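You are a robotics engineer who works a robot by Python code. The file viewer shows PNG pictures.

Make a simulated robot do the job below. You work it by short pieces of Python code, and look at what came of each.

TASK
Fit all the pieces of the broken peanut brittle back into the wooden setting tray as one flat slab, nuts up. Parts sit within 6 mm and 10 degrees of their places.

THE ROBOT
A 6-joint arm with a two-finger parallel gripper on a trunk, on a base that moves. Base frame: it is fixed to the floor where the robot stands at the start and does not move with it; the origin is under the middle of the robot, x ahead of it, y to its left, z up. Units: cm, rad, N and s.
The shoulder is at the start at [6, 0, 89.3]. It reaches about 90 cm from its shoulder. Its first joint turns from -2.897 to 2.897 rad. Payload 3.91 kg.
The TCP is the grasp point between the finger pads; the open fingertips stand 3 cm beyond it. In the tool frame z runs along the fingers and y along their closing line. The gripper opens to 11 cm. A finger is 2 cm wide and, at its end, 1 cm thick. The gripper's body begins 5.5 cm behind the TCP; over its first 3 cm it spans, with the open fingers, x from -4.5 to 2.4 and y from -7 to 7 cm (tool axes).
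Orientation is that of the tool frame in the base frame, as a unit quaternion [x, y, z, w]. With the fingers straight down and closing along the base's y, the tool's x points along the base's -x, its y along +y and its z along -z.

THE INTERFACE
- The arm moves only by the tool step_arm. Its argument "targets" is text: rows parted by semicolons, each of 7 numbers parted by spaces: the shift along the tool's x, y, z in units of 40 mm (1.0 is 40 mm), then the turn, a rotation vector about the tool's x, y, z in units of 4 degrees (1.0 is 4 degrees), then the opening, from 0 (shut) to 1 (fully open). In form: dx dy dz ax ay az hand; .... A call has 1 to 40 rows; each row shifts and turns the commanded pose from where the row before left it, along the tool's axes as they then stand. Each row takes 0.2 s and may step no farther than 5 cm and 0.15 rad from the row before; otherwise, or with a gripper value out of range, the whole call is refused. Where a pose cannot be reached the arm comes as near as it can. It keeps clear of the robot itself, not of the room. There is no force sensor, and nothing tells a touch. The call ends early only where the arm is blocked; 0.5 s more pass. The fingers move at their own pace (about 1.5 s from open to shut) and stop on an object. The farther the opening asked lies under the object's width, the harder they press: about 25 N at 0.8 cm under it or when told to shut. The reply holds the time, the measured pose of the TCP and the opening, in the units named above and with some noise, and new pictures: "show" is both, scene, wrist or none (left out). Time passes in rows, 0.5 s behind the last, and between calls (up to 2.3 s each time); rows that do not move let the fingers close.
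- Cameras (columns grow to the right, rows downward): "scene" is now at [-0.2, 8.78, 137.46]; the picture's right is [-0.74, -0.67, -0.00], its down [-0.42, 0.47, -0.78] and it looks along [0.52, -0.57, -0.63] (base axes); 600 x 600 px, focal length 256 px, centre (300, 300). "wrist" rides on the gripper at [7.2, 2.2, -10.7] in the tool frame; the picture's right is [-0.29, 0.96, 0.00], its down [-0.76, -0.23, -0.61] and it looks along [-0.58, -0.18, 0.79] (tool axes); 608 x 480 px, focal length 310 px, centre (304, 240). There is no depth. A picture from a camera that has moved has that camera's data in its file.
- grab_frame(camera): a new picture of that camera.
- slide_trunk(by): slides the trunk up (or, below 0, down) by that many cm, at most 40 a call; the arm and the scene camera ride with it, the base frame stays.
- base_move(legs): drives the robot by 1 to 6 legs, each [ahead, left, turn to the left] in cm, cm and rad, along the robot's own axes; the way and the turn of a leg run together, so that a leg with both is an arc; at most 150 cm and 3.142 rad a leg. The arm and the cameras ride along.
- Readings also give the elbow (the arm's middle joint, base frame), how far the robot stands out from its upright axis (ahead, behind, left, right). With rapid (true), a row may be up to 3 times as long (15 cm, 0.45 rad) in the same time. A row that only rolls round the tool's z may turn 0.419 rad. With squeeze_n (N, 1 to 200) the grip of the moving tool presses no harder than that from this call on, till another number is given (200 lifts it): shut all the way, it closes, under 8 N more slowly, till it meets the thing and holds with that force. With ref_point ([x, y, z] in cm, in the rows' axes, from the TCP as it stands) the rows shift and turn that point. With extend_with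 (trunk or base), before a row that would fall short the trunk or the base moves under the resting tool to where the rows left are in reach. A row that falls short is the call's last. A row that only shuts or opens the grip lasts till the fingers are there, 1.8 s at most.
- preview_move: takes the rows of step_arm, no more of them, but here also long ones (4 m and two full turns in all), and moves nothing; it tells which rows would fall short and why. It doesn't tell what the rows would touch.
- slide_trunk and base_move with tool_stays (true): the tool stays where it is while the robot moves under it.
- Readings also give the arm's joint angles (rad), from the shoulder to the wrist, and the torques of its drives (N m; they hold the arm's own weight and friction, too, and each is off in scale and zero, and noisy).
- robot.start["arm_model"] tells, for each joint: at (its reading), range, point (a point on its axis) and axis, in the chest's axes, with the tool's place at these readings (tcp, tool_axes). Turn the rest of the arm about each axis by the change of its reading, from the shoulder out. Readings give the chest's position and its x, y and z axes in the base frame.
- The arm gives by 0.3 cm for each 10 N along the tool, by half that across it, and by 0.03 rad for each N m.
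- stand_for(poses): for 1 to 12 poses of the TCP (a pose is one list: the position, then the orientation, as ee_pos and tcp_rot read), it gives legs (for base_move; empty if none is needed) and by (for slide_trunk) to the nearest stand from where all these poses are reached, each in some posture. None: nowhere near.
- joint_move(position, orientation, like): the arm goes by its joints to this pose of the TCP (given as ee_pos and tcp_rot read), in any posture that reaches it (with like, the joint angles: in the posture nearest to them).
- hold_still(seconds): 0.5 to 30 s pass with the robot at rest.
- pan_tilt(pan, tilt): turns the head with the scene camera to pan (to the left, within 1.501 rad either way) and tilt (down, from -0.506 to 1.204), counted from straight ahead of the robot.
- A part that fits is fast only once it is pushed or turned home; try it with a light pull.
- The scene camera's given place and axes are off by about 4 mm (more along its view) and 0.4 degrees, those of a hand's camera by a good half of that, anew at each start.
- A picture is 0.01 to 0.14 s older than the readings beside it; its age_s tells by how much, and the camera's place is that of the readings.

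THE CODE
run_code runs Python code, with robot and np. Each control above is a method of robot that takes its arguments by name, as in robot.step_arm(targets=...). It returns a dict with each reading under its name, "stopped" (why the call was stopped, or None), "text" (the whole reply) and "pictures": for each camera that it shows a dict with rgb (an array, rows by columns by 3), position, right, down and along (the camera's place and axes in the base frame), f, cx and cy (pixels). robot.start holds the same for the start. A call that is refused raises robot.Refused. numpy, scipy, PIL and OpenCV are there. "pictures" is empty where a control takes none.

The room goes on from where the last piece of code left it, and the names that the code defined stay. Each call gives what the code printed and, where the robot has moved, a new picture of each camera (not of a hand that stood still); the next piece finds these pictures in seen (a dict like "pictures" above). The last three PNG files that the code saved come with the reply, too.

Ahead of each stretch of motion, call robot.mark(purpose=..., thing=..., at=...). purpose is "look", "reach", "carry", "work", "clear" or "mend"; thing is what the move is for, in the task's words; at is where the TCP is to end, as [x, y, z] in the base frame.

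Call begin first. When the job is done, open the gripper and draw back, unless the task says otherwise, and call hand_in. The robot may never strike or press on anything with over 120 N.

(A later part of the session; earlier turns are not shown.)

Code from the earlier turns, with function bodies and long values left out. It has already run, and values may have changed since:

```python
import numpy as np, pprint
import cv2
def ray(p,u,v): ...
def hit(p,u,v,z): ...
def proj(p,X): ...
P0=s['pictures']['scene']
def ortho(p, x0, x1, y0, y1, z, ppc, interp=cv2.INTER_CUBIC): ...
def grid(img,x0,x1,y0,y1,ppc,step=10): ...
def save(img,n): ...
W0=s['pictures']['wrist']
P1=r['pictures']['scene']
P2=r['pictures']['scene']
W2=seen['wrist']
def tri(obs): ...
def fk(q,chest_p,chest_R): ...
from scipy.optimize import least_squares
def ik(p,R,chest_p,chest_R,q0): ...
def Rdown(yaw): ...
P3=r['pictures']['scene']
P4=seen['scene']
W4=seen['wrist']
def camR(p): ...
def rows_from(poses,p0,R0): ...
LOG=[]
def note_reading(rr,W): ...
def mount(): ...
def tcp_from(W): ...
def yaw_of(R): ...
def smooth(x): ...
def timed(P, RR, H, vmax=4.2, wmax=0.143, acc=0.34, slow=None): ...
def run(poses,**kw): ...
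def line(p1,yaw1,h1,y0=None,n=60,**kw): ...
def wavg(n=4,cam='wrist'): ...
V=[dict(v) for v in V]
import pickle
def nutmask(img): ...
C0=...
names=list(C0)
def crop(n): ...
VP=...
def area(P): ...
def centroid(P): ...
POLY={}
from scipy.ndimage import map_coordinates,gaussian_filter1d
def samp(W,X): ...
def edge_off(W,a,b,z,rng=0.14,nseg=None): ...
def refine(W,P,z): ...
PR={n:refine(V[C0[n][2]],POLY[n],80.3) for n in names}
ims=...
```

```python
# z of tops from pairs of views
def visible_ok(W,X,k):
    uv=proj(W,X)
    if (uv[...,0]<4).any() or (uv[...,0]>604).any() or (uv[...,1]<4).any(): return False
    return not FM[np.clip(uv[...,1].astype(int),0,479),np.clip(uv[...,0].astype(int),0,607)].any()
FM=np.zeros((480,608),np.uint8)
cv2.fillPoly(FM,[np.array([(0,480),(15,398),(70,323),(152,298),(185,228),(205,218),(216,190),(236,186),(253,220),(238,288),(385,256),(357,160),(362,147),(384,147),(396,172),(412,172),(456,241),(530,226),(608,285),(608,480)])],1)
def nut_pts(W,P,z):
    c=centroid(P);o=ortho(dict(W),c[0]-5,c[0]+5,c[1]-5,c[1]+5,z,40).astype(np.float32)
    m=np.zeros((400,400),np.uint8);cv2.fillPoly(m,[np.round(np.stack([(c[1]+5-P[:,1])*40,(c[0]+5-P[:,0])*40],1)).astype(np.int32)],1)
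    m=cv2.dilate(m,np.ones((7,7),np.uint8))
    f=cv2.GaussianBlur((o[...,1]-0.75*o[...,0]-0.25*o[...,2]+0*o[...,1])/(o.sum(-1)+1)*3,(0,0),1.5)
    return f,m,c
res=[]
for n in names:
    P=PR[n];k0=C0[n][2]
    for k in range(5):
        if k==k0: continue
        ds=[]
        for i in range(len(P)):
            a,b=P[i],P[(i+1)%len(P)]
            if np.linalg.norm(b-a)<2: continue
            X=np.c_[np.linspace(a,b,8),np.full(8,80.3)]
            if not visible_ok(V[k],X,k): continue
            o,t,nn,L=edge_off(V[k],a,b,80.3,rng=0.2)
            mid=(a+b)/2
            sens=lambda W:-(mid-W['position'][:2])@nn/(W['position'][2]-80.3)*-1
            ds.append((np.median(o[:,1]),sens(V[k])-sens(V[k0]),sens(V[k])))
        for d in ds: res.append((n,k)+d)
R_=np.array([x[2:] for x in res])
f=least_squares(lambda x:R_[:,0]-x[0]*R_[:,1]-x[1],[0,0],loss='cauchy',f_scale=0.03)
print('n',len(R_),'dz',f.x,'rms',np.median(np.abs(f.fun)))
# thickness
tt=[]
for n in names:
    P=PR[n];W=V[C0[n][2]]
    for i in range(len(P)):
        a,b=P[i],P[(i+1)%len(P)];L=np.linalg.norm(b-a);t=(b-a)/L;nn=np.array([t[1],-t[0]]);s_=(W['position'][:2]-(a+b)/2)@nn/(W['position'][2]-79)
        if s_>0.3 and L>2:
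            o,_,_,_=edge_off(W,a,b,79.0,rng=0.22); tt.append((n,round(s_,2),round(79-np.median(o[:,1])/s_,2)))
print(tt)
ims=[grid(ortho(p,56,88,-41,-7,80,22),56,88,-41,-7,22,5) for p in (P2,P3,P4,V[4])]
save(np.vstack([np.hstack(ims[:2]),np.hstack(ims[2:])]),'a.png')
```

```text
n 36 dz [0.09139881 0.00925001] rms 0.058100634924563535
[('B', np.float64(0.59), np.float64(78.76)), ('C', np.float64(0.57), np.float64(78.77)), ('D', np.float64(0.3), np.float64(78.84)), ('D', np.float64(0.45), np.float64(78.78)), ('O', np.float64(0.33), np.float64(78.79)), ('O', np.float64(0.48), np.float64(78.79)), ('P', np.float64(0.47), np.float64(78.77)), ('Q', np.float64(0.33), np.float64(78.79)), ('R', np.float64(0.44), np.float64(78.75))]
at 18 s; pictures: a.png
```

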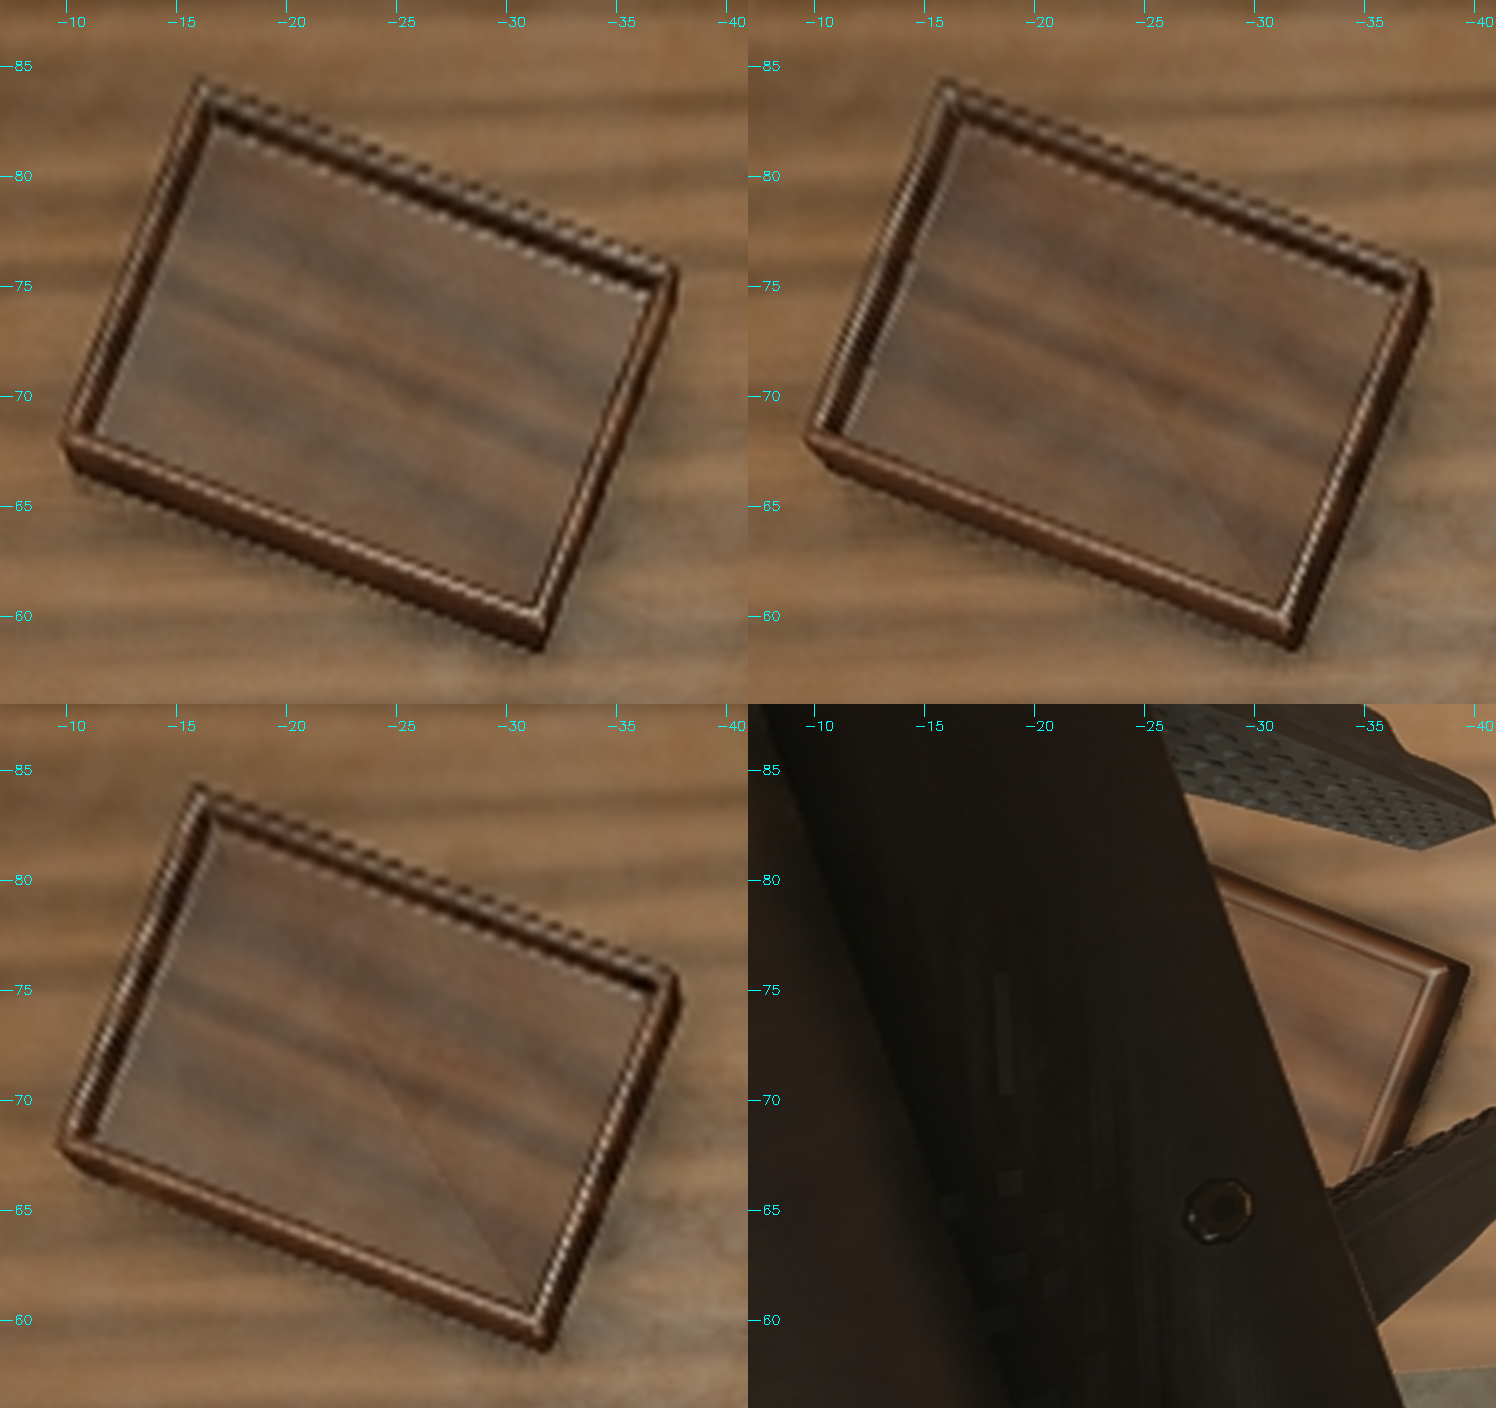

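```python
import time
PR['H']=POLY['H'].copy()
def lines_of(P):
    E=np.roll(P,-1,0)-P;L=np.linalg.norm(E,axis=1);T=E/L[:,None];N=np.c_[T[:,1],-T[:,0]];return N,(N*P).sum(1),T,L
def dilate(P,d):
    N,c,_,_=lines_of(P);c=c+d
    return np.array([np.linalg.solve(np.array([N[i-1],N[i]]),[c[i-1],c[i]]) for i in range(len(P))])
def pen(P,Q):
    Np,cp,_,_=lines_of(P);Nq,cq,_,_=lines_of(Q)
    return -max(((Q@Np.T).min(0)-cp).max(),((P@Nq.T).min(0)-cq).max())
def rot2(a): return np.array([[np.cos(a),-np.sin(a)],[np.sin(a),np.cos(a)]])
def cr(a,b): return a[...,0]*b[...,1]-a[...,1]*b[...,0]
LOC={n:PR[n]-centroid(PR[n]) for n in names}
def solve(TW,TH,dl,tol=0.22,beam=60):
    DL={n:dilate(LOC[n],dl) for n in names}
    INFO={}
    for n in names:
        N,c,T,L=lines_of(DL[n]);an=np.arctan2(T[:,1],T[:,0]);INFO[n]=(an,np.pi-(an-np.roll(an,1))%(2*np.pi),L)
    box=np.array([(0,0),(TW,0),(TW,TH),(0,TH)],float)
    segs0=[(box[i],box[(i+1)%4]) for i in range(4)]   # free side on the left
    def add(segs,P):
        new=[(P[(i+1)%len(P)],P[i]) for i in range(len(P))]
        def cut(A,B):
            out=[];ct=0;er=0
            for a,b in A:
                L=np.linalg.norm(b-a);t=(b-a)/L;iv=[(0,L)]
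                for c,d in B:
                    L2=np.linalg.norm(d-c);t2=(d-c)/L2
                    if t@t2>-np.cos(np.radians(4+8/min(L,L2))): continue
                    s0,s1=max(0,(d-a)@t),min(L,(c-a)@t)
                    if s1-s0<0.15: continue
                    e0,e1=cr(t2,a+t*s0-c),cr(t2,a+t*s1-c)
                    if max(abs(e0),abs(e1))>0.33: continue
                    ct+=s1-s0;er+=(s1-s0)*((e0-e1)**2+0.3*(e0+e1)**2)
                    iv=[x for (u,v) in iv for x in ((u,min(v,s0)),(max(u,s1),v)) if x[1]-x[0]>1e-6]
                out+=[(a+t*u,a+t*v) for u,v in iv if v-u>0.42]
            return out,ct,er
        o1,ct,er=cut(segs,new);o2,_,_=cut(new,segs)
        return o1+o2,ct,er
    def corners(segs):
        A=np.array([s_[0] for s_ in segs]);B=np.array([s_[1] for s_ in segs]);L=np.linalg.norm(B-A,axis=1);T=(B-A)/L[:,None]
        D=np.linalg.norm(B[:,None]-A[None],axis=2);np.fill_diagonal(D,9);out=[]
        for i in range(len(segs)):
            j=D[i].argmin()
            if D[i,j]>0.75: continue
            turn=np.arctan2(cr(T[i],T[j]),T[i]@T[j])
            if turn>0.3: out.append((np.pi-turn,i,j,min(L[i],L[j])))
        return out,A,B,T,L
    states=[(0,{},segs0)]
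    for depth in range(18):
        nxt={}
        for sc,pl,segs in states:
            if len(segs)<3: continue
            cs,A,B,T,L=corners(segs)
            if not cs: continue
            ang,i,j,_=min(cs,key=lambda c:c[0]+(0.8 if c[3]<1.3 else 0)+0.002*np.linalg.norm(B[c[1]]))
            X=A[i]+T[i]*cr(A[j]-A[i],T[j])/cr(T[i],T[j])
            for n in names:
                if n in pl: continue
                an,ia,Le=INFO[n]
                for k in range(len(ia)):
                    d=ang-ia[k]
                    if d<-0.09 or 0.09<d<0.72: continue
                    a1=np.arctan2(T[j][1],T[j][0])-an[k];a2=np.arctan2(T[i][1],T[i][0])-an[k-1]
                    if abs(d)<=0.09:
                        w1,w2=min(Le[k],L[j])**2,min(Le[k-1],L[i])**2; th=[a1+((a2-a1+np.pi)%(2*np.pi)-np.pi)*w2/(w1+w2)]
                    else: th=[a1 if L[j]>L[i] else a2]
                    for a in th:
                        Rm=rot2(a);t=X-Rm@DL[n][k];P=DL[n]@Rm.T+t
                        if P.min()<-tol or P[:,0].max()>TW+tol+.15 or P[:,1].max()>TH+tol+.15: continue
                        if any(np.linalg.norm(q[1]-t)<9 and pen(P,q[2])>tol for q in pl.values()): continue
                        s2,ct,er=add(segs,P)
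                        if len(s2)>=3 and any(c[0]<0.7 and c[3]>0.8 for c in corners(s2)[0]): continue
                        p2=dict(pl);p2[n]=(a,t,P)
                        key=tuple(sorted((m,round(q[1][0]),round(q[1][1])) for m,q in p2.items()))
                        sc2=sc+ct-0.5*Le.sum()-4*er-0.7*(len(s2)-len(segs))
                        if key not in nxt or nxt[key][0]<sc2: nxt[key]=(sc2,p2,s2)
        if not nxt: break
        states=sorted(nxt.values(),key=lambda x:-x[0])[:beam]
        print(depth+1,len(nxt),round(states[0][0],1),''.join(states[0][1]),flush=True)
    return states
def draw(pl,TW,TH,k=40):
    im_=np.full((int((TH+2)*k),int((TW+2)*k),3),255,np.uint8)
    f=lambda P:np.round(np.c_[(P[:,0]+1)*k,(TH+1-P[:,1])*k]).astype(np.int32)
    cv2.polylines(im_,[f(np.array([(0,0),(TW,0),(TW,TH),(0,TH)],float))],True,(0,0,0),1)
    for n,(a,t,*_) in pl.items():
        P=LOC[n]@rot2(a).T+t;cv2.fillPoly(im_,[f(P)],(230,160,80));cv2.polylines(im_,[f(P)],True,(120,50,0),1,cv2.LINE_AA)
        cv2.putText(im_,n,tuple(int(v) for v in f(t[None])[0]+[-8,8]),0,0.8,(0,0,0),2)
    return im_
t0=time.time();st=solve(21.5,15.6,0.07,beam=120);print(time.time()-t0)
save(np.vstack([draw(x[1],21.5,15.6) for x in st[:2]]),'a.png')
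```

```text
1 15 -0.4 A
2 81 -0.0 IQ
3 378 -0.5 IQA
4 601 0.3 IQME
5 585 0.5 PEJBR
6 532 0.1 PEJBRA
7 379 0.5 PEJBRIQ
8 302 0.0 PEJBRIQA
9 195 0.2 PEJBRIQMF
10 181 0.4 PEJBRAMFHQ
11 147 -1.1 PEJBRAMFHQC
12 119 -2.4 PEJBRAMFHQCI
13 73 3.8 PEJBRAMFHICOL
14 16 -5.1 PEJBRAMFHICOLN
15 3 5.6 PEJBRAMFHQCOGIL
7.814587593078613
at 18 s; pictures: a.png
```

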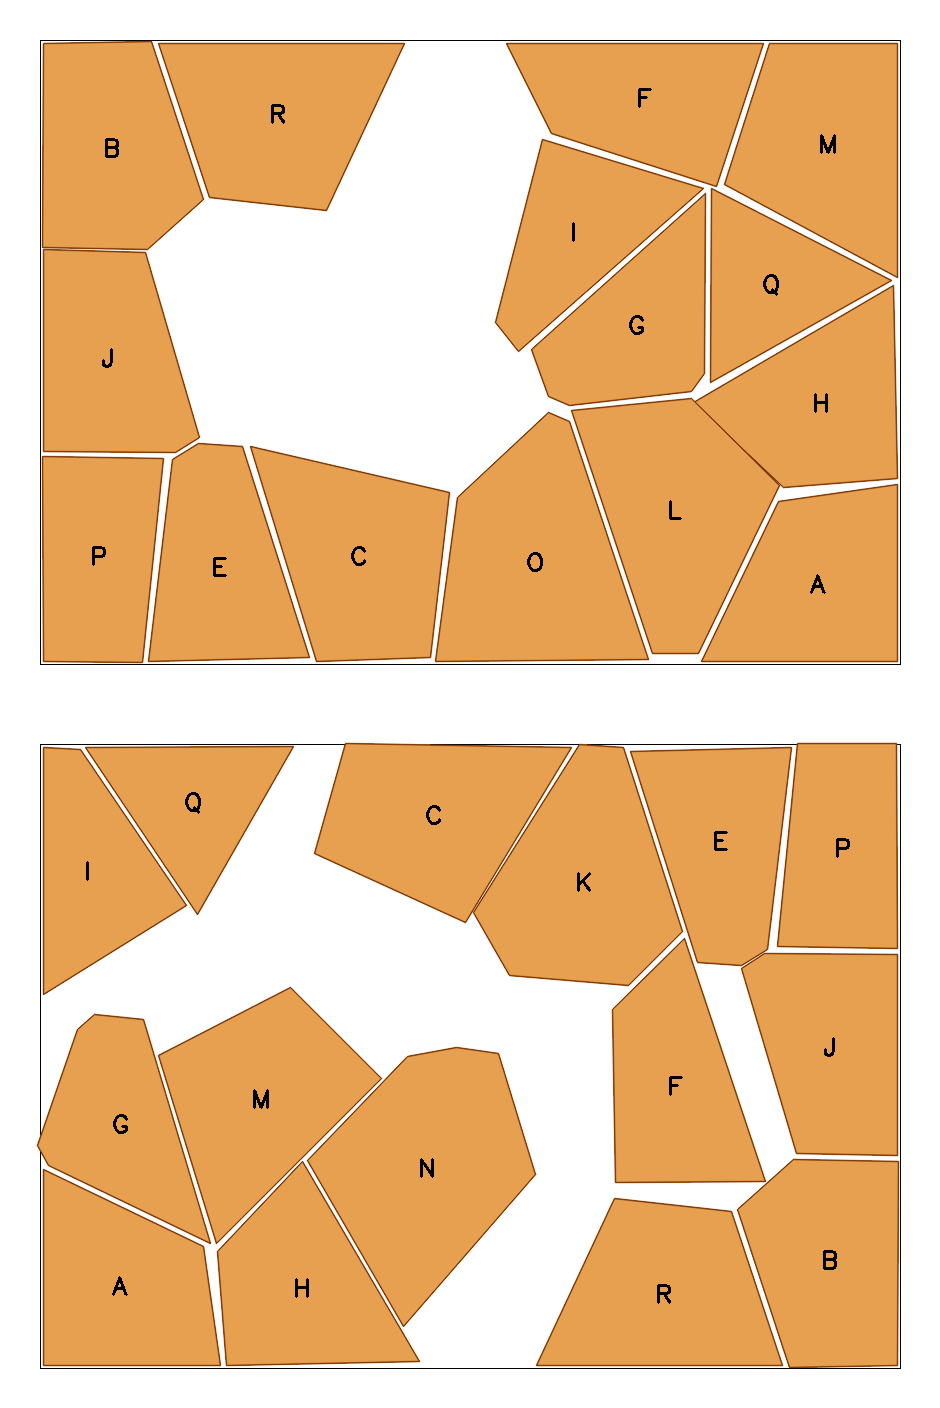

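```python
SOL={n:(q[0],q[1].copy()) for n,q in st[0][1].items()}
def placed(n,S=None,LO=None):
    a,t=(S or SOL)[n][:2];return (LO or LOC)[n]@rot2(a).T+t
def attach(n,k,m,Lm):
    Q=placed(m);N,c,T,L=lines_of(Q);j=np.abs(L-Lm).argmin();Np,cp,Tp,Lp=lines_of(LOC[n])
    a=np.arctan2(-T[j][1],-T[j][0])-np.arctan2(Tp[k][1],Tp[k][0])
    mid=(LOC[n][k]+LOC[n][(k+1)%len(Lp)])/2
    SOL[n]=(a,(Q[j]+Q[(j+1)%len(L)])/2+0.14*N[j]-rot2(a)@mid)
attach('K',0,'J',4.82);attach('N',0,'C',5.11);attach('D',2,'R',4.6)
def matches(TW,TH):
    M=[];Wl=[]
    for i,n in enumerate(names):
        P=placed(n);N,c,T,L=lines_of(P)
        for k in range(len(P)):
            mid=(P[k]+P[(k+1)%len(P)])/2;found=False
            for w,(nn,cc) in enumerate([((0,-1),0),((1,0),TW),((0,1),TH),((-1,0),0)]):
                if N[k]@nn>0.98 and abs(mid@nn-cc)<0.45: Wl.append((n,k,w));found=True
            for m in names:
                if m==n: continue
                Q=placed(m);N2,c2,T2,L2=lines_of(Q)
                for j in range(len(Q)):
                    if N[k]@N2[j]<-0.96 and np.linalg.norm(mid-(Q[j]+Q[(j+1)%len(Q)])/2)<0.6:
                        found=True
                        if m>n:M.append((n,k,m,j))
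            if not found: print('unmatched',n,k,round(L[k],2))
    return M,Wl
MM,WL=matches(21.5,15.6)
def fit_slab():
    def unpack(x): return {n:(x[3*i],x[3*i+1:3*i+3]) for i,n in enumerate(names)},x[-3],x[-2],x[-1]
    def f(x):
        S,TW,TH,g=unpack(x);PP={n:placed(n,S) for n in names};r_=[]
        for n,k,m,j in MM:
            P,Q=PP[n],PP[m];a,b=P[k],P[(k+1)%len(P)];c,d=Q[j],Q[(j+1)%len(Q)]
            t=(b-a+c-d);L=np.linalg.norm(t)/2;t/=2*L;nn=np.array([t[1],-t[0]]);w=min(1,L/3)
            r_+=[w*((d-a)@nn-g),w*((c-b)@nn-g)]
        for n,k,w in WL:
            nn,cc=[((0,-1),0),((1,0),TW),((0,1),TH),((-1,0),0)][w];P=PP[n]
            r_+=[P[k]@nn-cc+g/2,P[(k+1)%len(P)]@nn-cc+g/2]
        # junction closure of the grown outlines
        DD={n:dilate(PP[n],g/2) for n in names}
        for n,k,m,j in MM:
            P,Q=DD[n],DD[m];a,b=P[k],P[(k+1)%len(P)];c,d=Q[j],Q[(j+1)%len(Q)];t=(b-a)/np.linalg.norm(b-a)
            r_+=[0.3*(d-a)@t,0.3*(c-b)@t]
        return np.array(r_)
    x0=np.r_[np.concatenate([np.r_[SOL[n][0],SOL[n][1]] for n in names]),21.5,15.6,0.14]
    s_=least_squares(f,x0,loss='soft_l1',f_scale=0.03);print('rms',np.sqrt(np.mean(s_.fun**2)),'max',np.abs(s_.fun).max())
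    return unpack(s_.x)
SOL,TW,TH,GAP=fit_slab();print(TW,TH,GAP)
for n,k,m,j in MM:
    N,c,T,L=lines_of(placed(n));N2,c2,T2,L2=lines_of(placed(m))
    print(n,k,m,j,'len %.2f %.2f dang %.1f'%(L[k],L2[j],np.degrees(np.arcsin(cr(T[k],-T2[j])))),end=' | ')
save(draw(SOL,TW,TH,55),'a.png')
```

```text
unmatched G 1 0.56
rms 0.029398653858440264 max 0.17015826571150588
21.799867734019454 15.777471280095941 0.1906293512169351
A 0 L 0 len 4.45 4.68 dang -0.2 | A 3 H 1 len 3.01 2.88 dang -4.4 | B 1 J 4 len 2.63 2.53 dang -0.8 | B 2 K 5 len 1.88 1.89 dang 0.8 | B 3 R 3 len 4.14 4.07 dang 0.4 | C 0 O 3 len 4.15 4.13 dang 0.2 | C 1 N 0 len 5.11 5.02 dang -0.4 | C 2 E 3 len 5.63 5.53 dang 0.4 | D 0 F 3 len 2.69 2.51 dang 0.7 | D 2 R 1 len 4.65 4.60 dang -0.6 | D 3 K 3 len 1.82 1.82 dang 1.9 | D 4 N 4 len 3.58 3.60 dang 0.4 | D 5 I 3 len 4.71 4.72 dang -0.1 | E 0 J 2 len 0.76 0.70 dang 2.3 | E 1 P 0 len 5.09 5.12 dang 1.8 | E 4 K 1 len 1.11 1.10 dang 0.4 | F 0 I 2 len 4.35 4.20 dang 0.3 | F 1 M 2 len 3.77 3.72 dang 0.2 | G 0 L 2 len 3.07 3.01 dang -0.3 | G 2 Q 2 len 4.51 4.85 dang 0.1 | G 3 I 1 len 5.85 6.17 dang 0.0 | G 4 N 2 len 1.23 1.07 dang -0.3 | G 5 O 1 len 0.57 0.59 dang 0.9 | H 0 L 1 len 3.08 3.09 dang 0.0 | H 3 Q 0 len 5.78 5.20 dang -0.5 | I 0 N 3 len 0.94 1.24 dang -1.8 | J 1 P 1 len 3.32 3.00 dang -0.8 | J 3 K 0 len 4.82 4.85 dang -0.1 | K 2 N 5 len 4.96 4.79 dang 0.2 | K 4 R 0 len 2.99 2.95 dang 0.1 | L 3 O 0 len 6.39 6.27 dang -0.1 | M 3 Q 1 len 4.92 5.03 dang 0.4 | N 1 O 2 len 3.17 3.12 dang -0.3 |
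at 18 s; pictures: a.png
```

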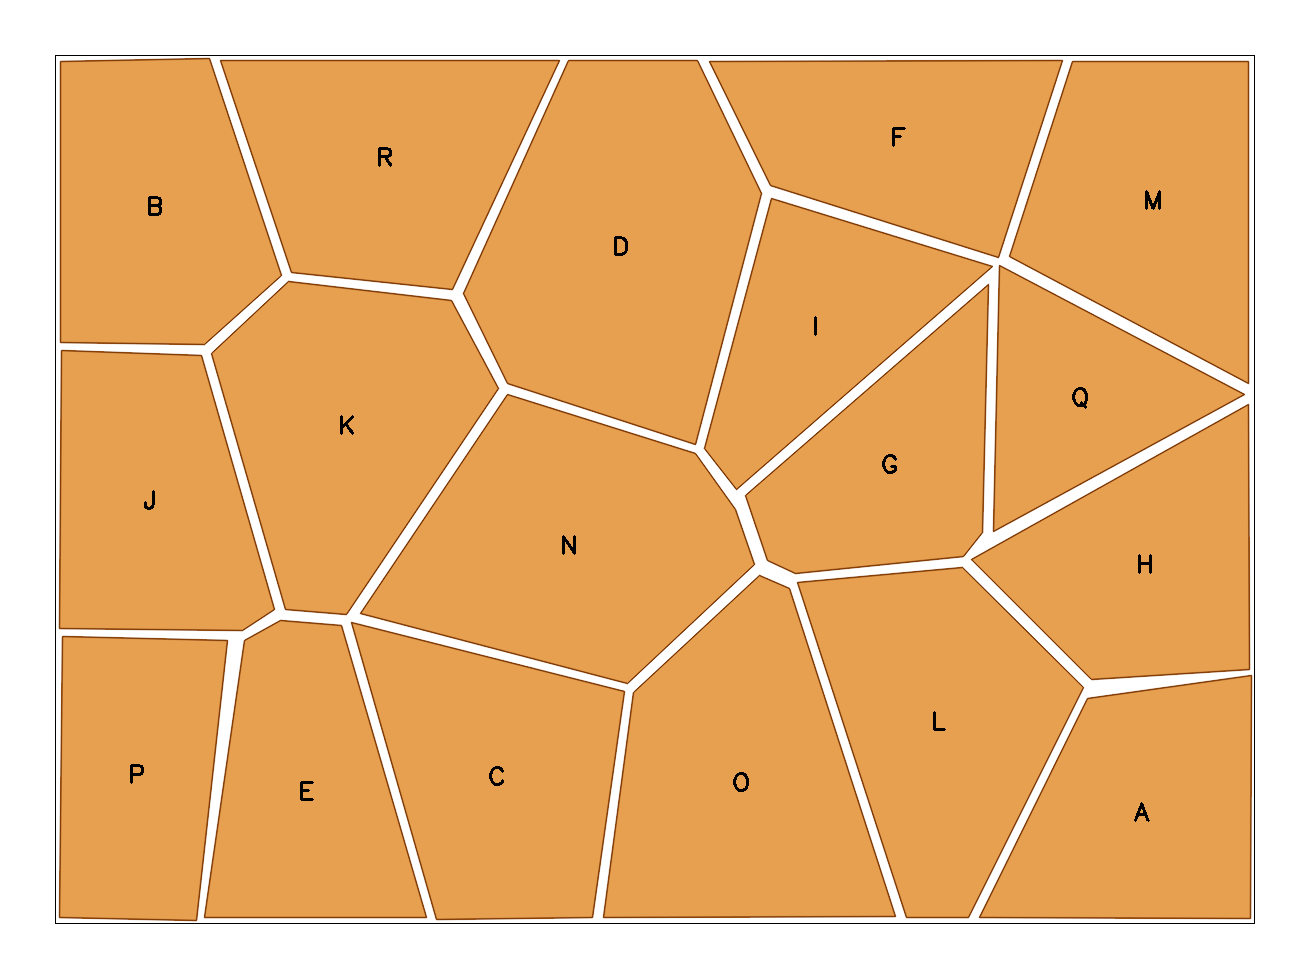

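```python
S5=wavg(8,'scene')
a=cv2.resize(S5['rgb'][215:345,260:390],None,fx=7,fy=7,interpolation=cv2.INTER_CUBIC)
S_=LOG[0]['pictures']['scene']
b=cv2.resize(S_['rgb'][200:330,390:520],None,fx=7,fy=7,interpolation=cv2.INTER_CUBIC)
gam=lambda x,g=0.6:(255*(x/255.)**g).astype(np.uint8)
save(gam(np.hstack([a,b])),'a.png')
a=cv2.resize(W2['rgb'][120:340,60:600],None,fx=3,fy=3,interpolation=cv2.INTER_CUBIC)
b=cv2.resize(V[1]['rgb'][120:340,60:600],None,fx=3,fy=3,interpolation=cv2.INTER_CUBIC)
save(gam(np.vstack([a,b])),'b.png')
ims=[grid(ortho(v,90,108,-95,-35,78.4,20),90,108,-95,-35,20,5) for v in (V[0],V[2],V[4])]
save(np.vstack(ims),'c.png')
```

```text
at 18 s; pictures: a.png, b.png, c.png
```

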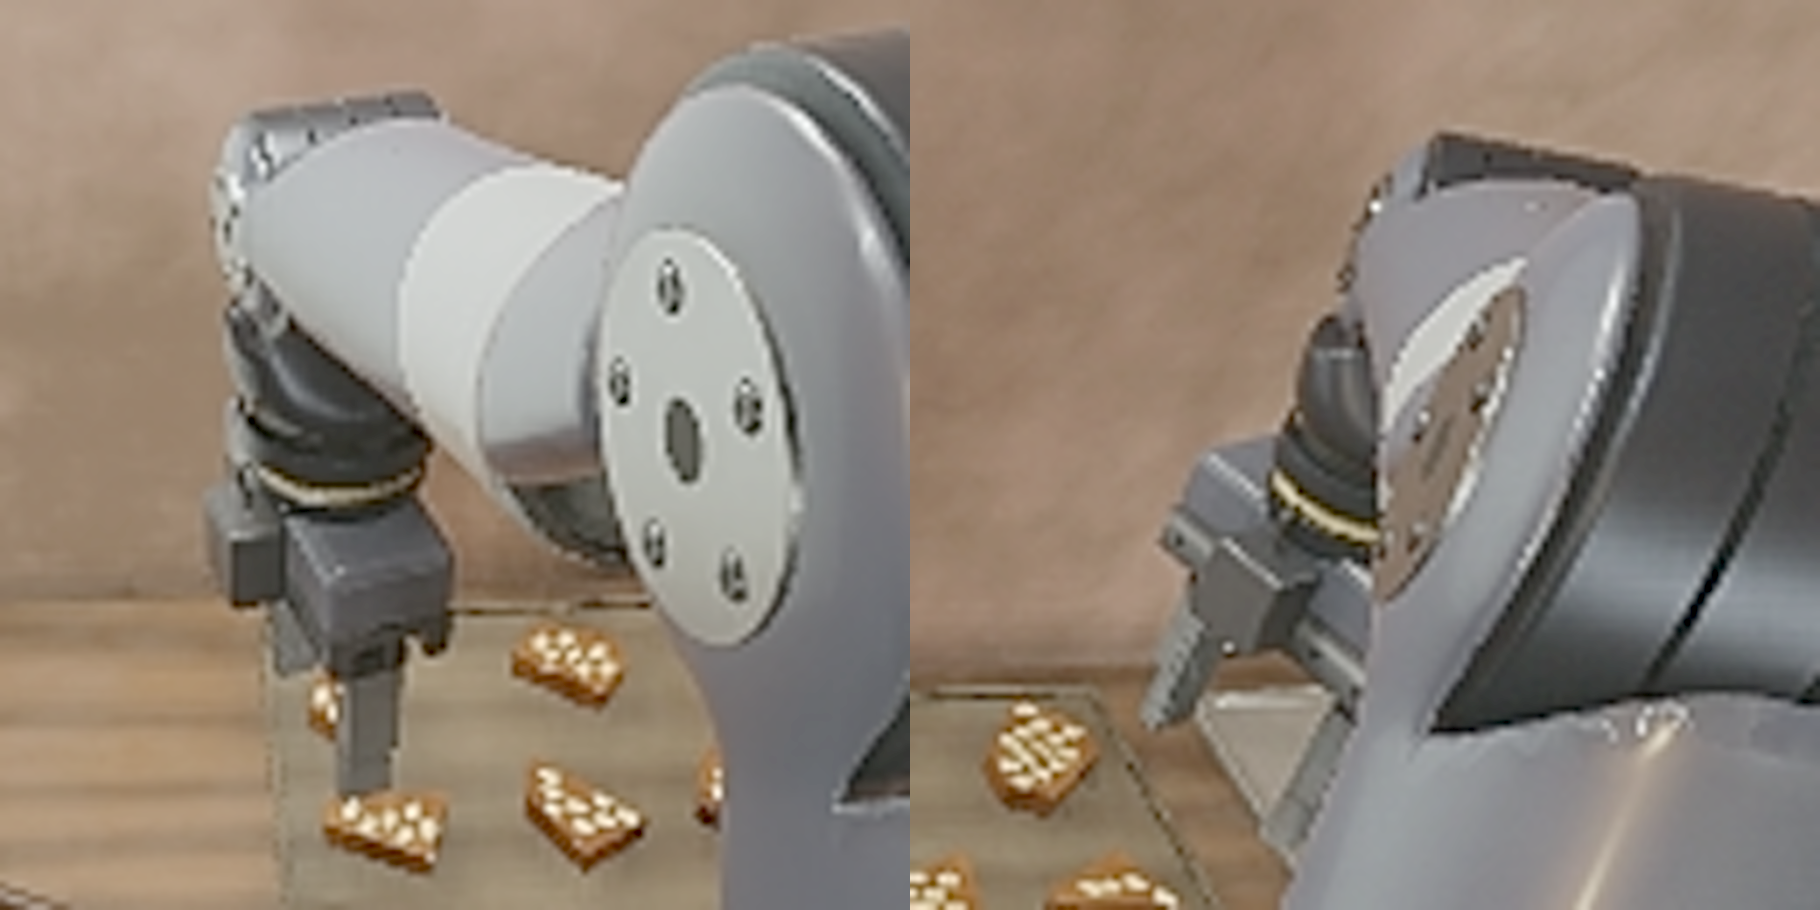

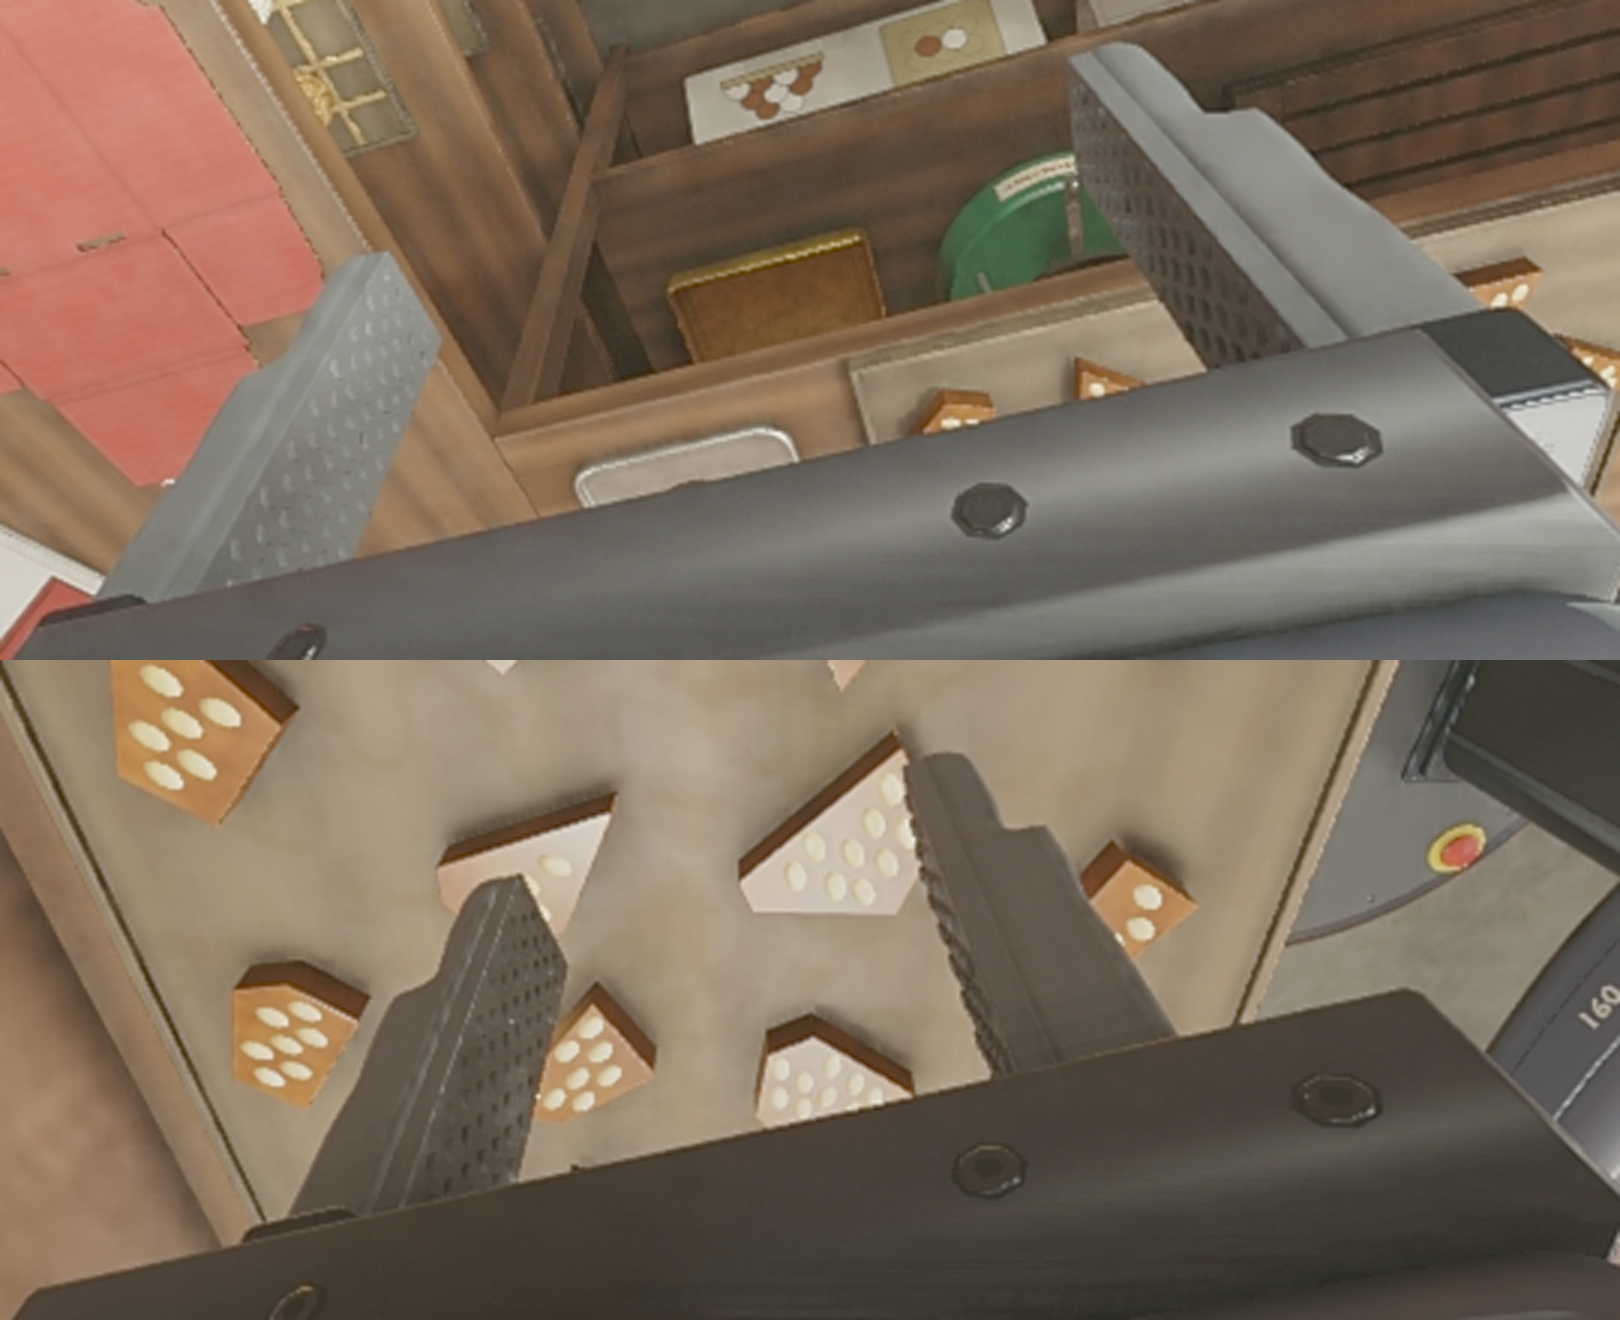

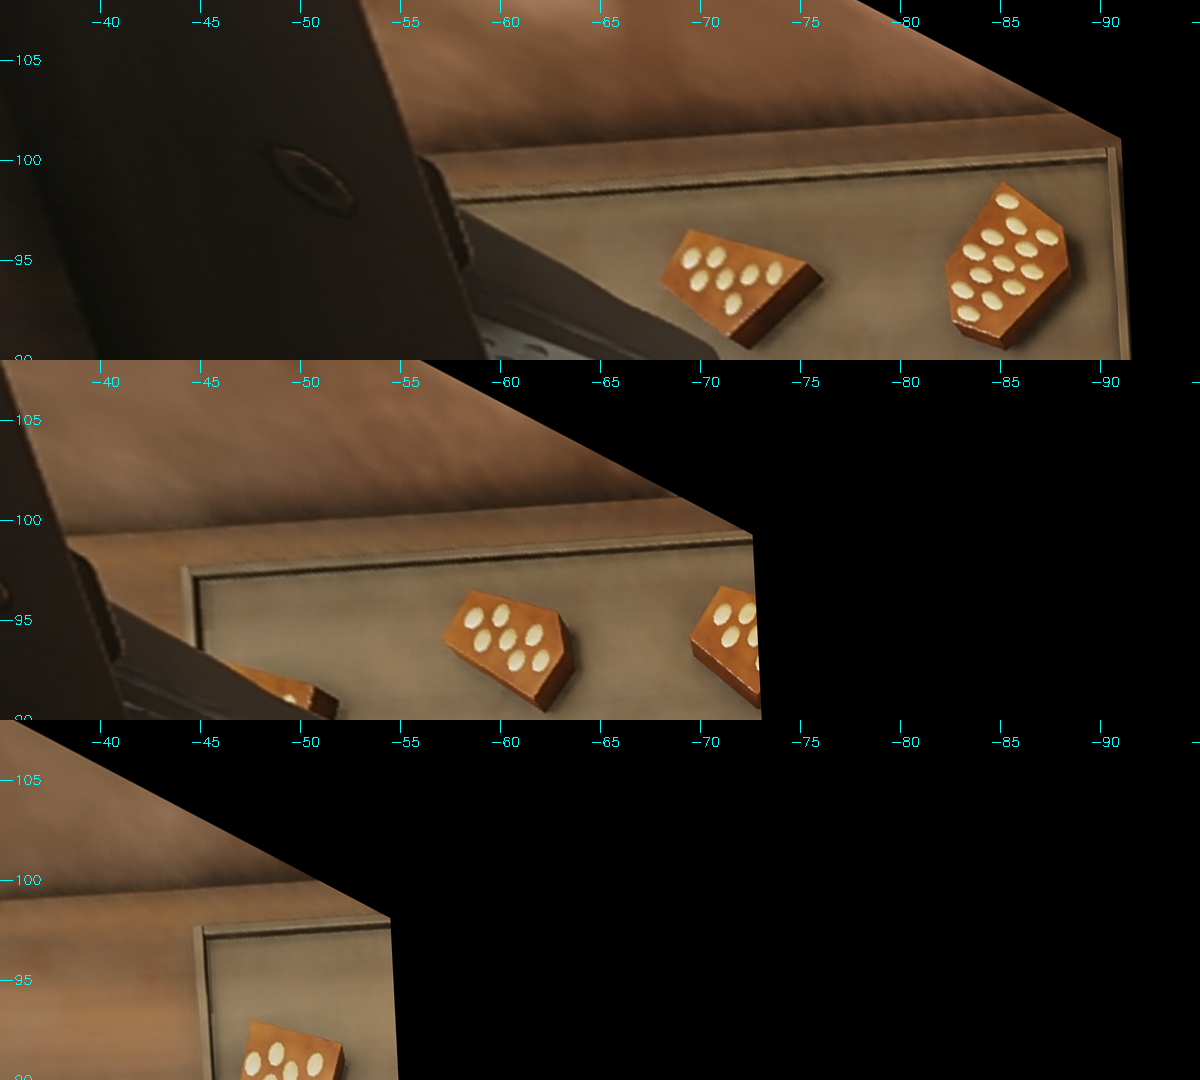

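```python
def toolcam(t=None,Rm=None):
    if t is None: t,Rm=mount()
    return dict(position=t,right=Rm[:,0],down=Rm[:,1],along=Rm[:,2],f=310.2,cx=304.,cy=240.)
TC=toolcam();print(TC)
def zoom(W,u0,v0,w,h,k,pts=None,g=0.6):
    im_=gam(cv2.resize(W['rgb'][v0:v0+h,u0:u0+w],None,fx=k,fy=k,interpolation=cv2.INTER_CUBIC),g).copy()
    if pts is not None:
        for q in pts: cv2.circle(im_,tuple(np.round(((np.array(q)-[u0,v0])*k-0.5)*16).astype(int)),32,(0,255,255),-1,cv2.LINE_AA,4)
    return im_
def tips(g): return proj(TC,np.array([(x,s_*g/2,3) for x in (1,-1) for s_ in (1,-1)]))
ims=[zoom(W4,165,190,60,60,8,tips(11.01)),zoom(W2,400,120,60,60,8,tips(11.01)),zoom(W0,400,120,60,60,8,tips(11.01)),zoom(V[4],205,178,60,60,8,tips(6.07)),zoom(V[4],345,138,60,60,8,tips(6.07)),zoom(V[0],345,138,60,60,8,tips(6.07))]
save(np.vstack([np.hstack(ims[:3]),np.hstack(ims[3:])]),'a.png')
print(tips(11.01),tips(6.07))
```

```text
{'position': array([  7.17757401,   2.25349307, -10.60261105]), 'right': array([-2.90848304e-01,  9.56769078e-01,  4.42633794e-04]), 'down': array([-0.75980497, -0.23069196, -0.60784672]), 'along': array([-0.58146683, -0.1771275 ,  0.79405426]), 'f': 310.2, 'cx': 304.0, 'cy': 240.0}
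[[414.31284682 142.9113979 ]
 [193.42920864 204.88836637]
 [417.79447777 181.91541332]
 [211.68205677 235.14247947]] [[359.501065   158.2908443 ]
 [238.09296048 192.35632026]
 [367.01824866 195.02801319]
 [253.68071204 224.29662558]]
at 18 s; pictures: a.png
```

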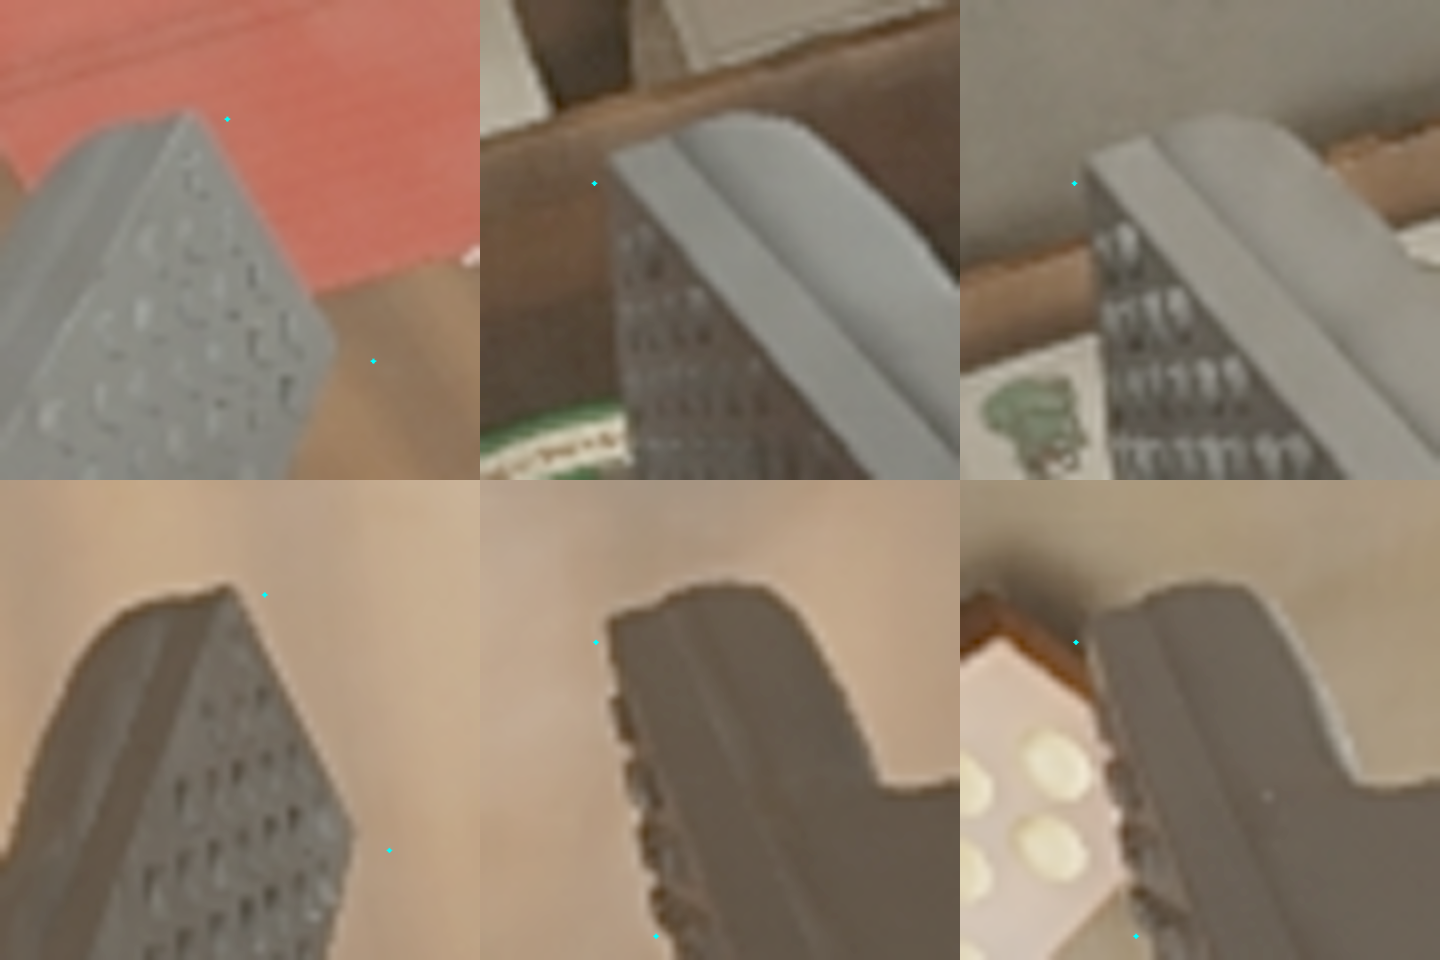

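```python
FO=[(1,-1,11.01,188.75,203.5),(-1,-1,11.01,207.25,233.1),(1,1,11.01,415.9,139.6),(1,-1,6.07,233.9,190.9),(-1,-1,6.07,249.5,221.5),(1,1,6.07,360.5,155.5)]
def ff(x): return np.concatenate([proj(TC,[x[0]+sx*x[4],x[1]+sy*(g/2+x[3]),3+x[2]])-[u,v] for sx,sy,g,u,v in FO])
s_=least_squares(ff,[0,0,0,0,1]);print(np.round(s_.x,3),np.round(s_.fun,2))
# fix H's small edge and A's edge, refit
def setpoly(n,pts):
    x,y,k=C0[n]; a=np.array(pts,float)%400
    P=np.stack([x+5-a[:,1]/40,y+5-a[:,0]/40],1)
    return P[::-1] if area(P)<0 else P
ims=[]
for n,k in (('H',1),('A',4),('A',3),('Q',1),('P',2),('N',0)):
    x,y,_=C0[n];im_=ortho(V[k],x-4,x+4,y-4,y+4,80.3,62).copy();P=PR[n]
    for q in np.stack([(y+4-P[:,1])*62-0.5,(x+4-P[:,0])*62-0.5],1): cv2.circle(im_,tuple(np.round(q*16).astype(int)),32,(0,255,255),-1,cv2.LINE_AA,4)
    ims.append(im_)
save(np.vstack([np.hstack(ims[:3]),np.hstack(ims[3:])]),'a.png')
```

```text
[ 0.218 -0.031 -0.091  0.091  0.955] [ 0.31  0.1  -0.26 -0.18  0.05 -0.03  0.14  0.01 -0.12  0.38 -0.13 -0.25]
at 18 s; pictures: a.png
```

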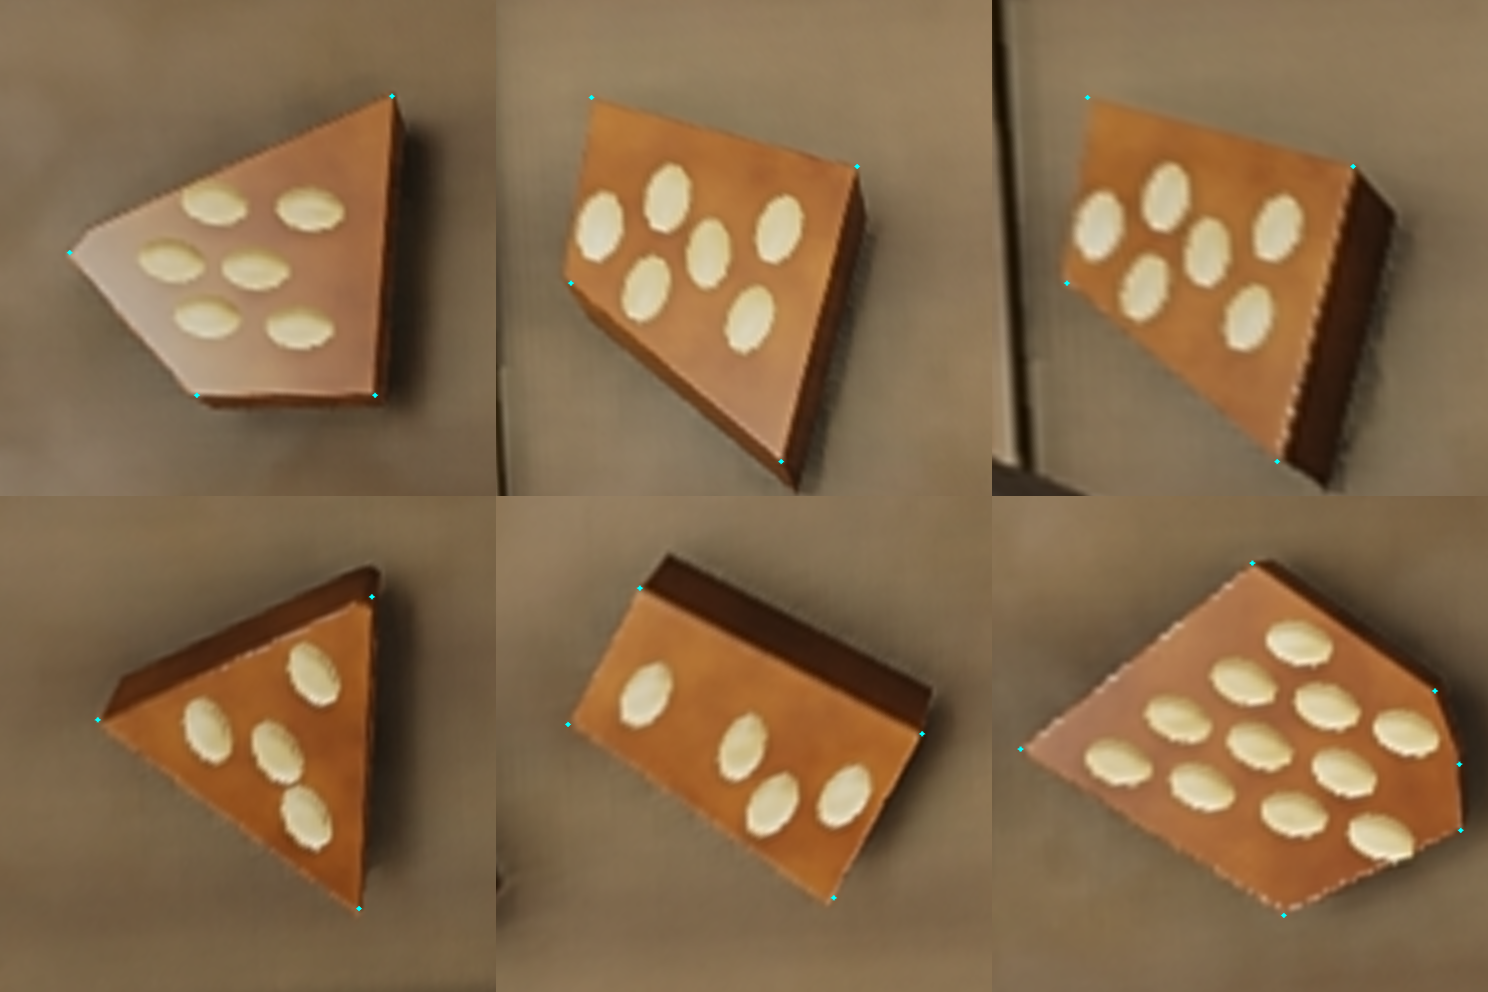

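```python
def orthof(W,x0,x1,y0,y1,z,ppc):
    W2_=dict(W);W2_['rgb']=W.get('rgbf',W['rgb']).astype(np.float32);return ortho(W2_,x0,x1,y0,y1,z,ppc)
def nutfeat(o):
    return (o[...,1]-0.5*(o[...,0]+o[...,2]))/(o.mean(-1)+20)*200
ims=[]
for n in 'AEFHKO':
    x,y,k=C0[n];o=orthof(V[k],x-4,x+4,y-4,y+4,80.3,40);f=nutfeat(o)
    ims.append(np.vstack([np.clip(o,0,255).astype(np.uint8),np.repeat(np.clip(f*5+100,0,255).astype(np.uint8)[...,None],3,2),np.repeat(np.clip(o[...,1],0,255).astype(np.uint8)[...,None],3,2)]))
save(np.hstack(ims),'a.png')
```

```text
at 18 s; pictures: a.png
```

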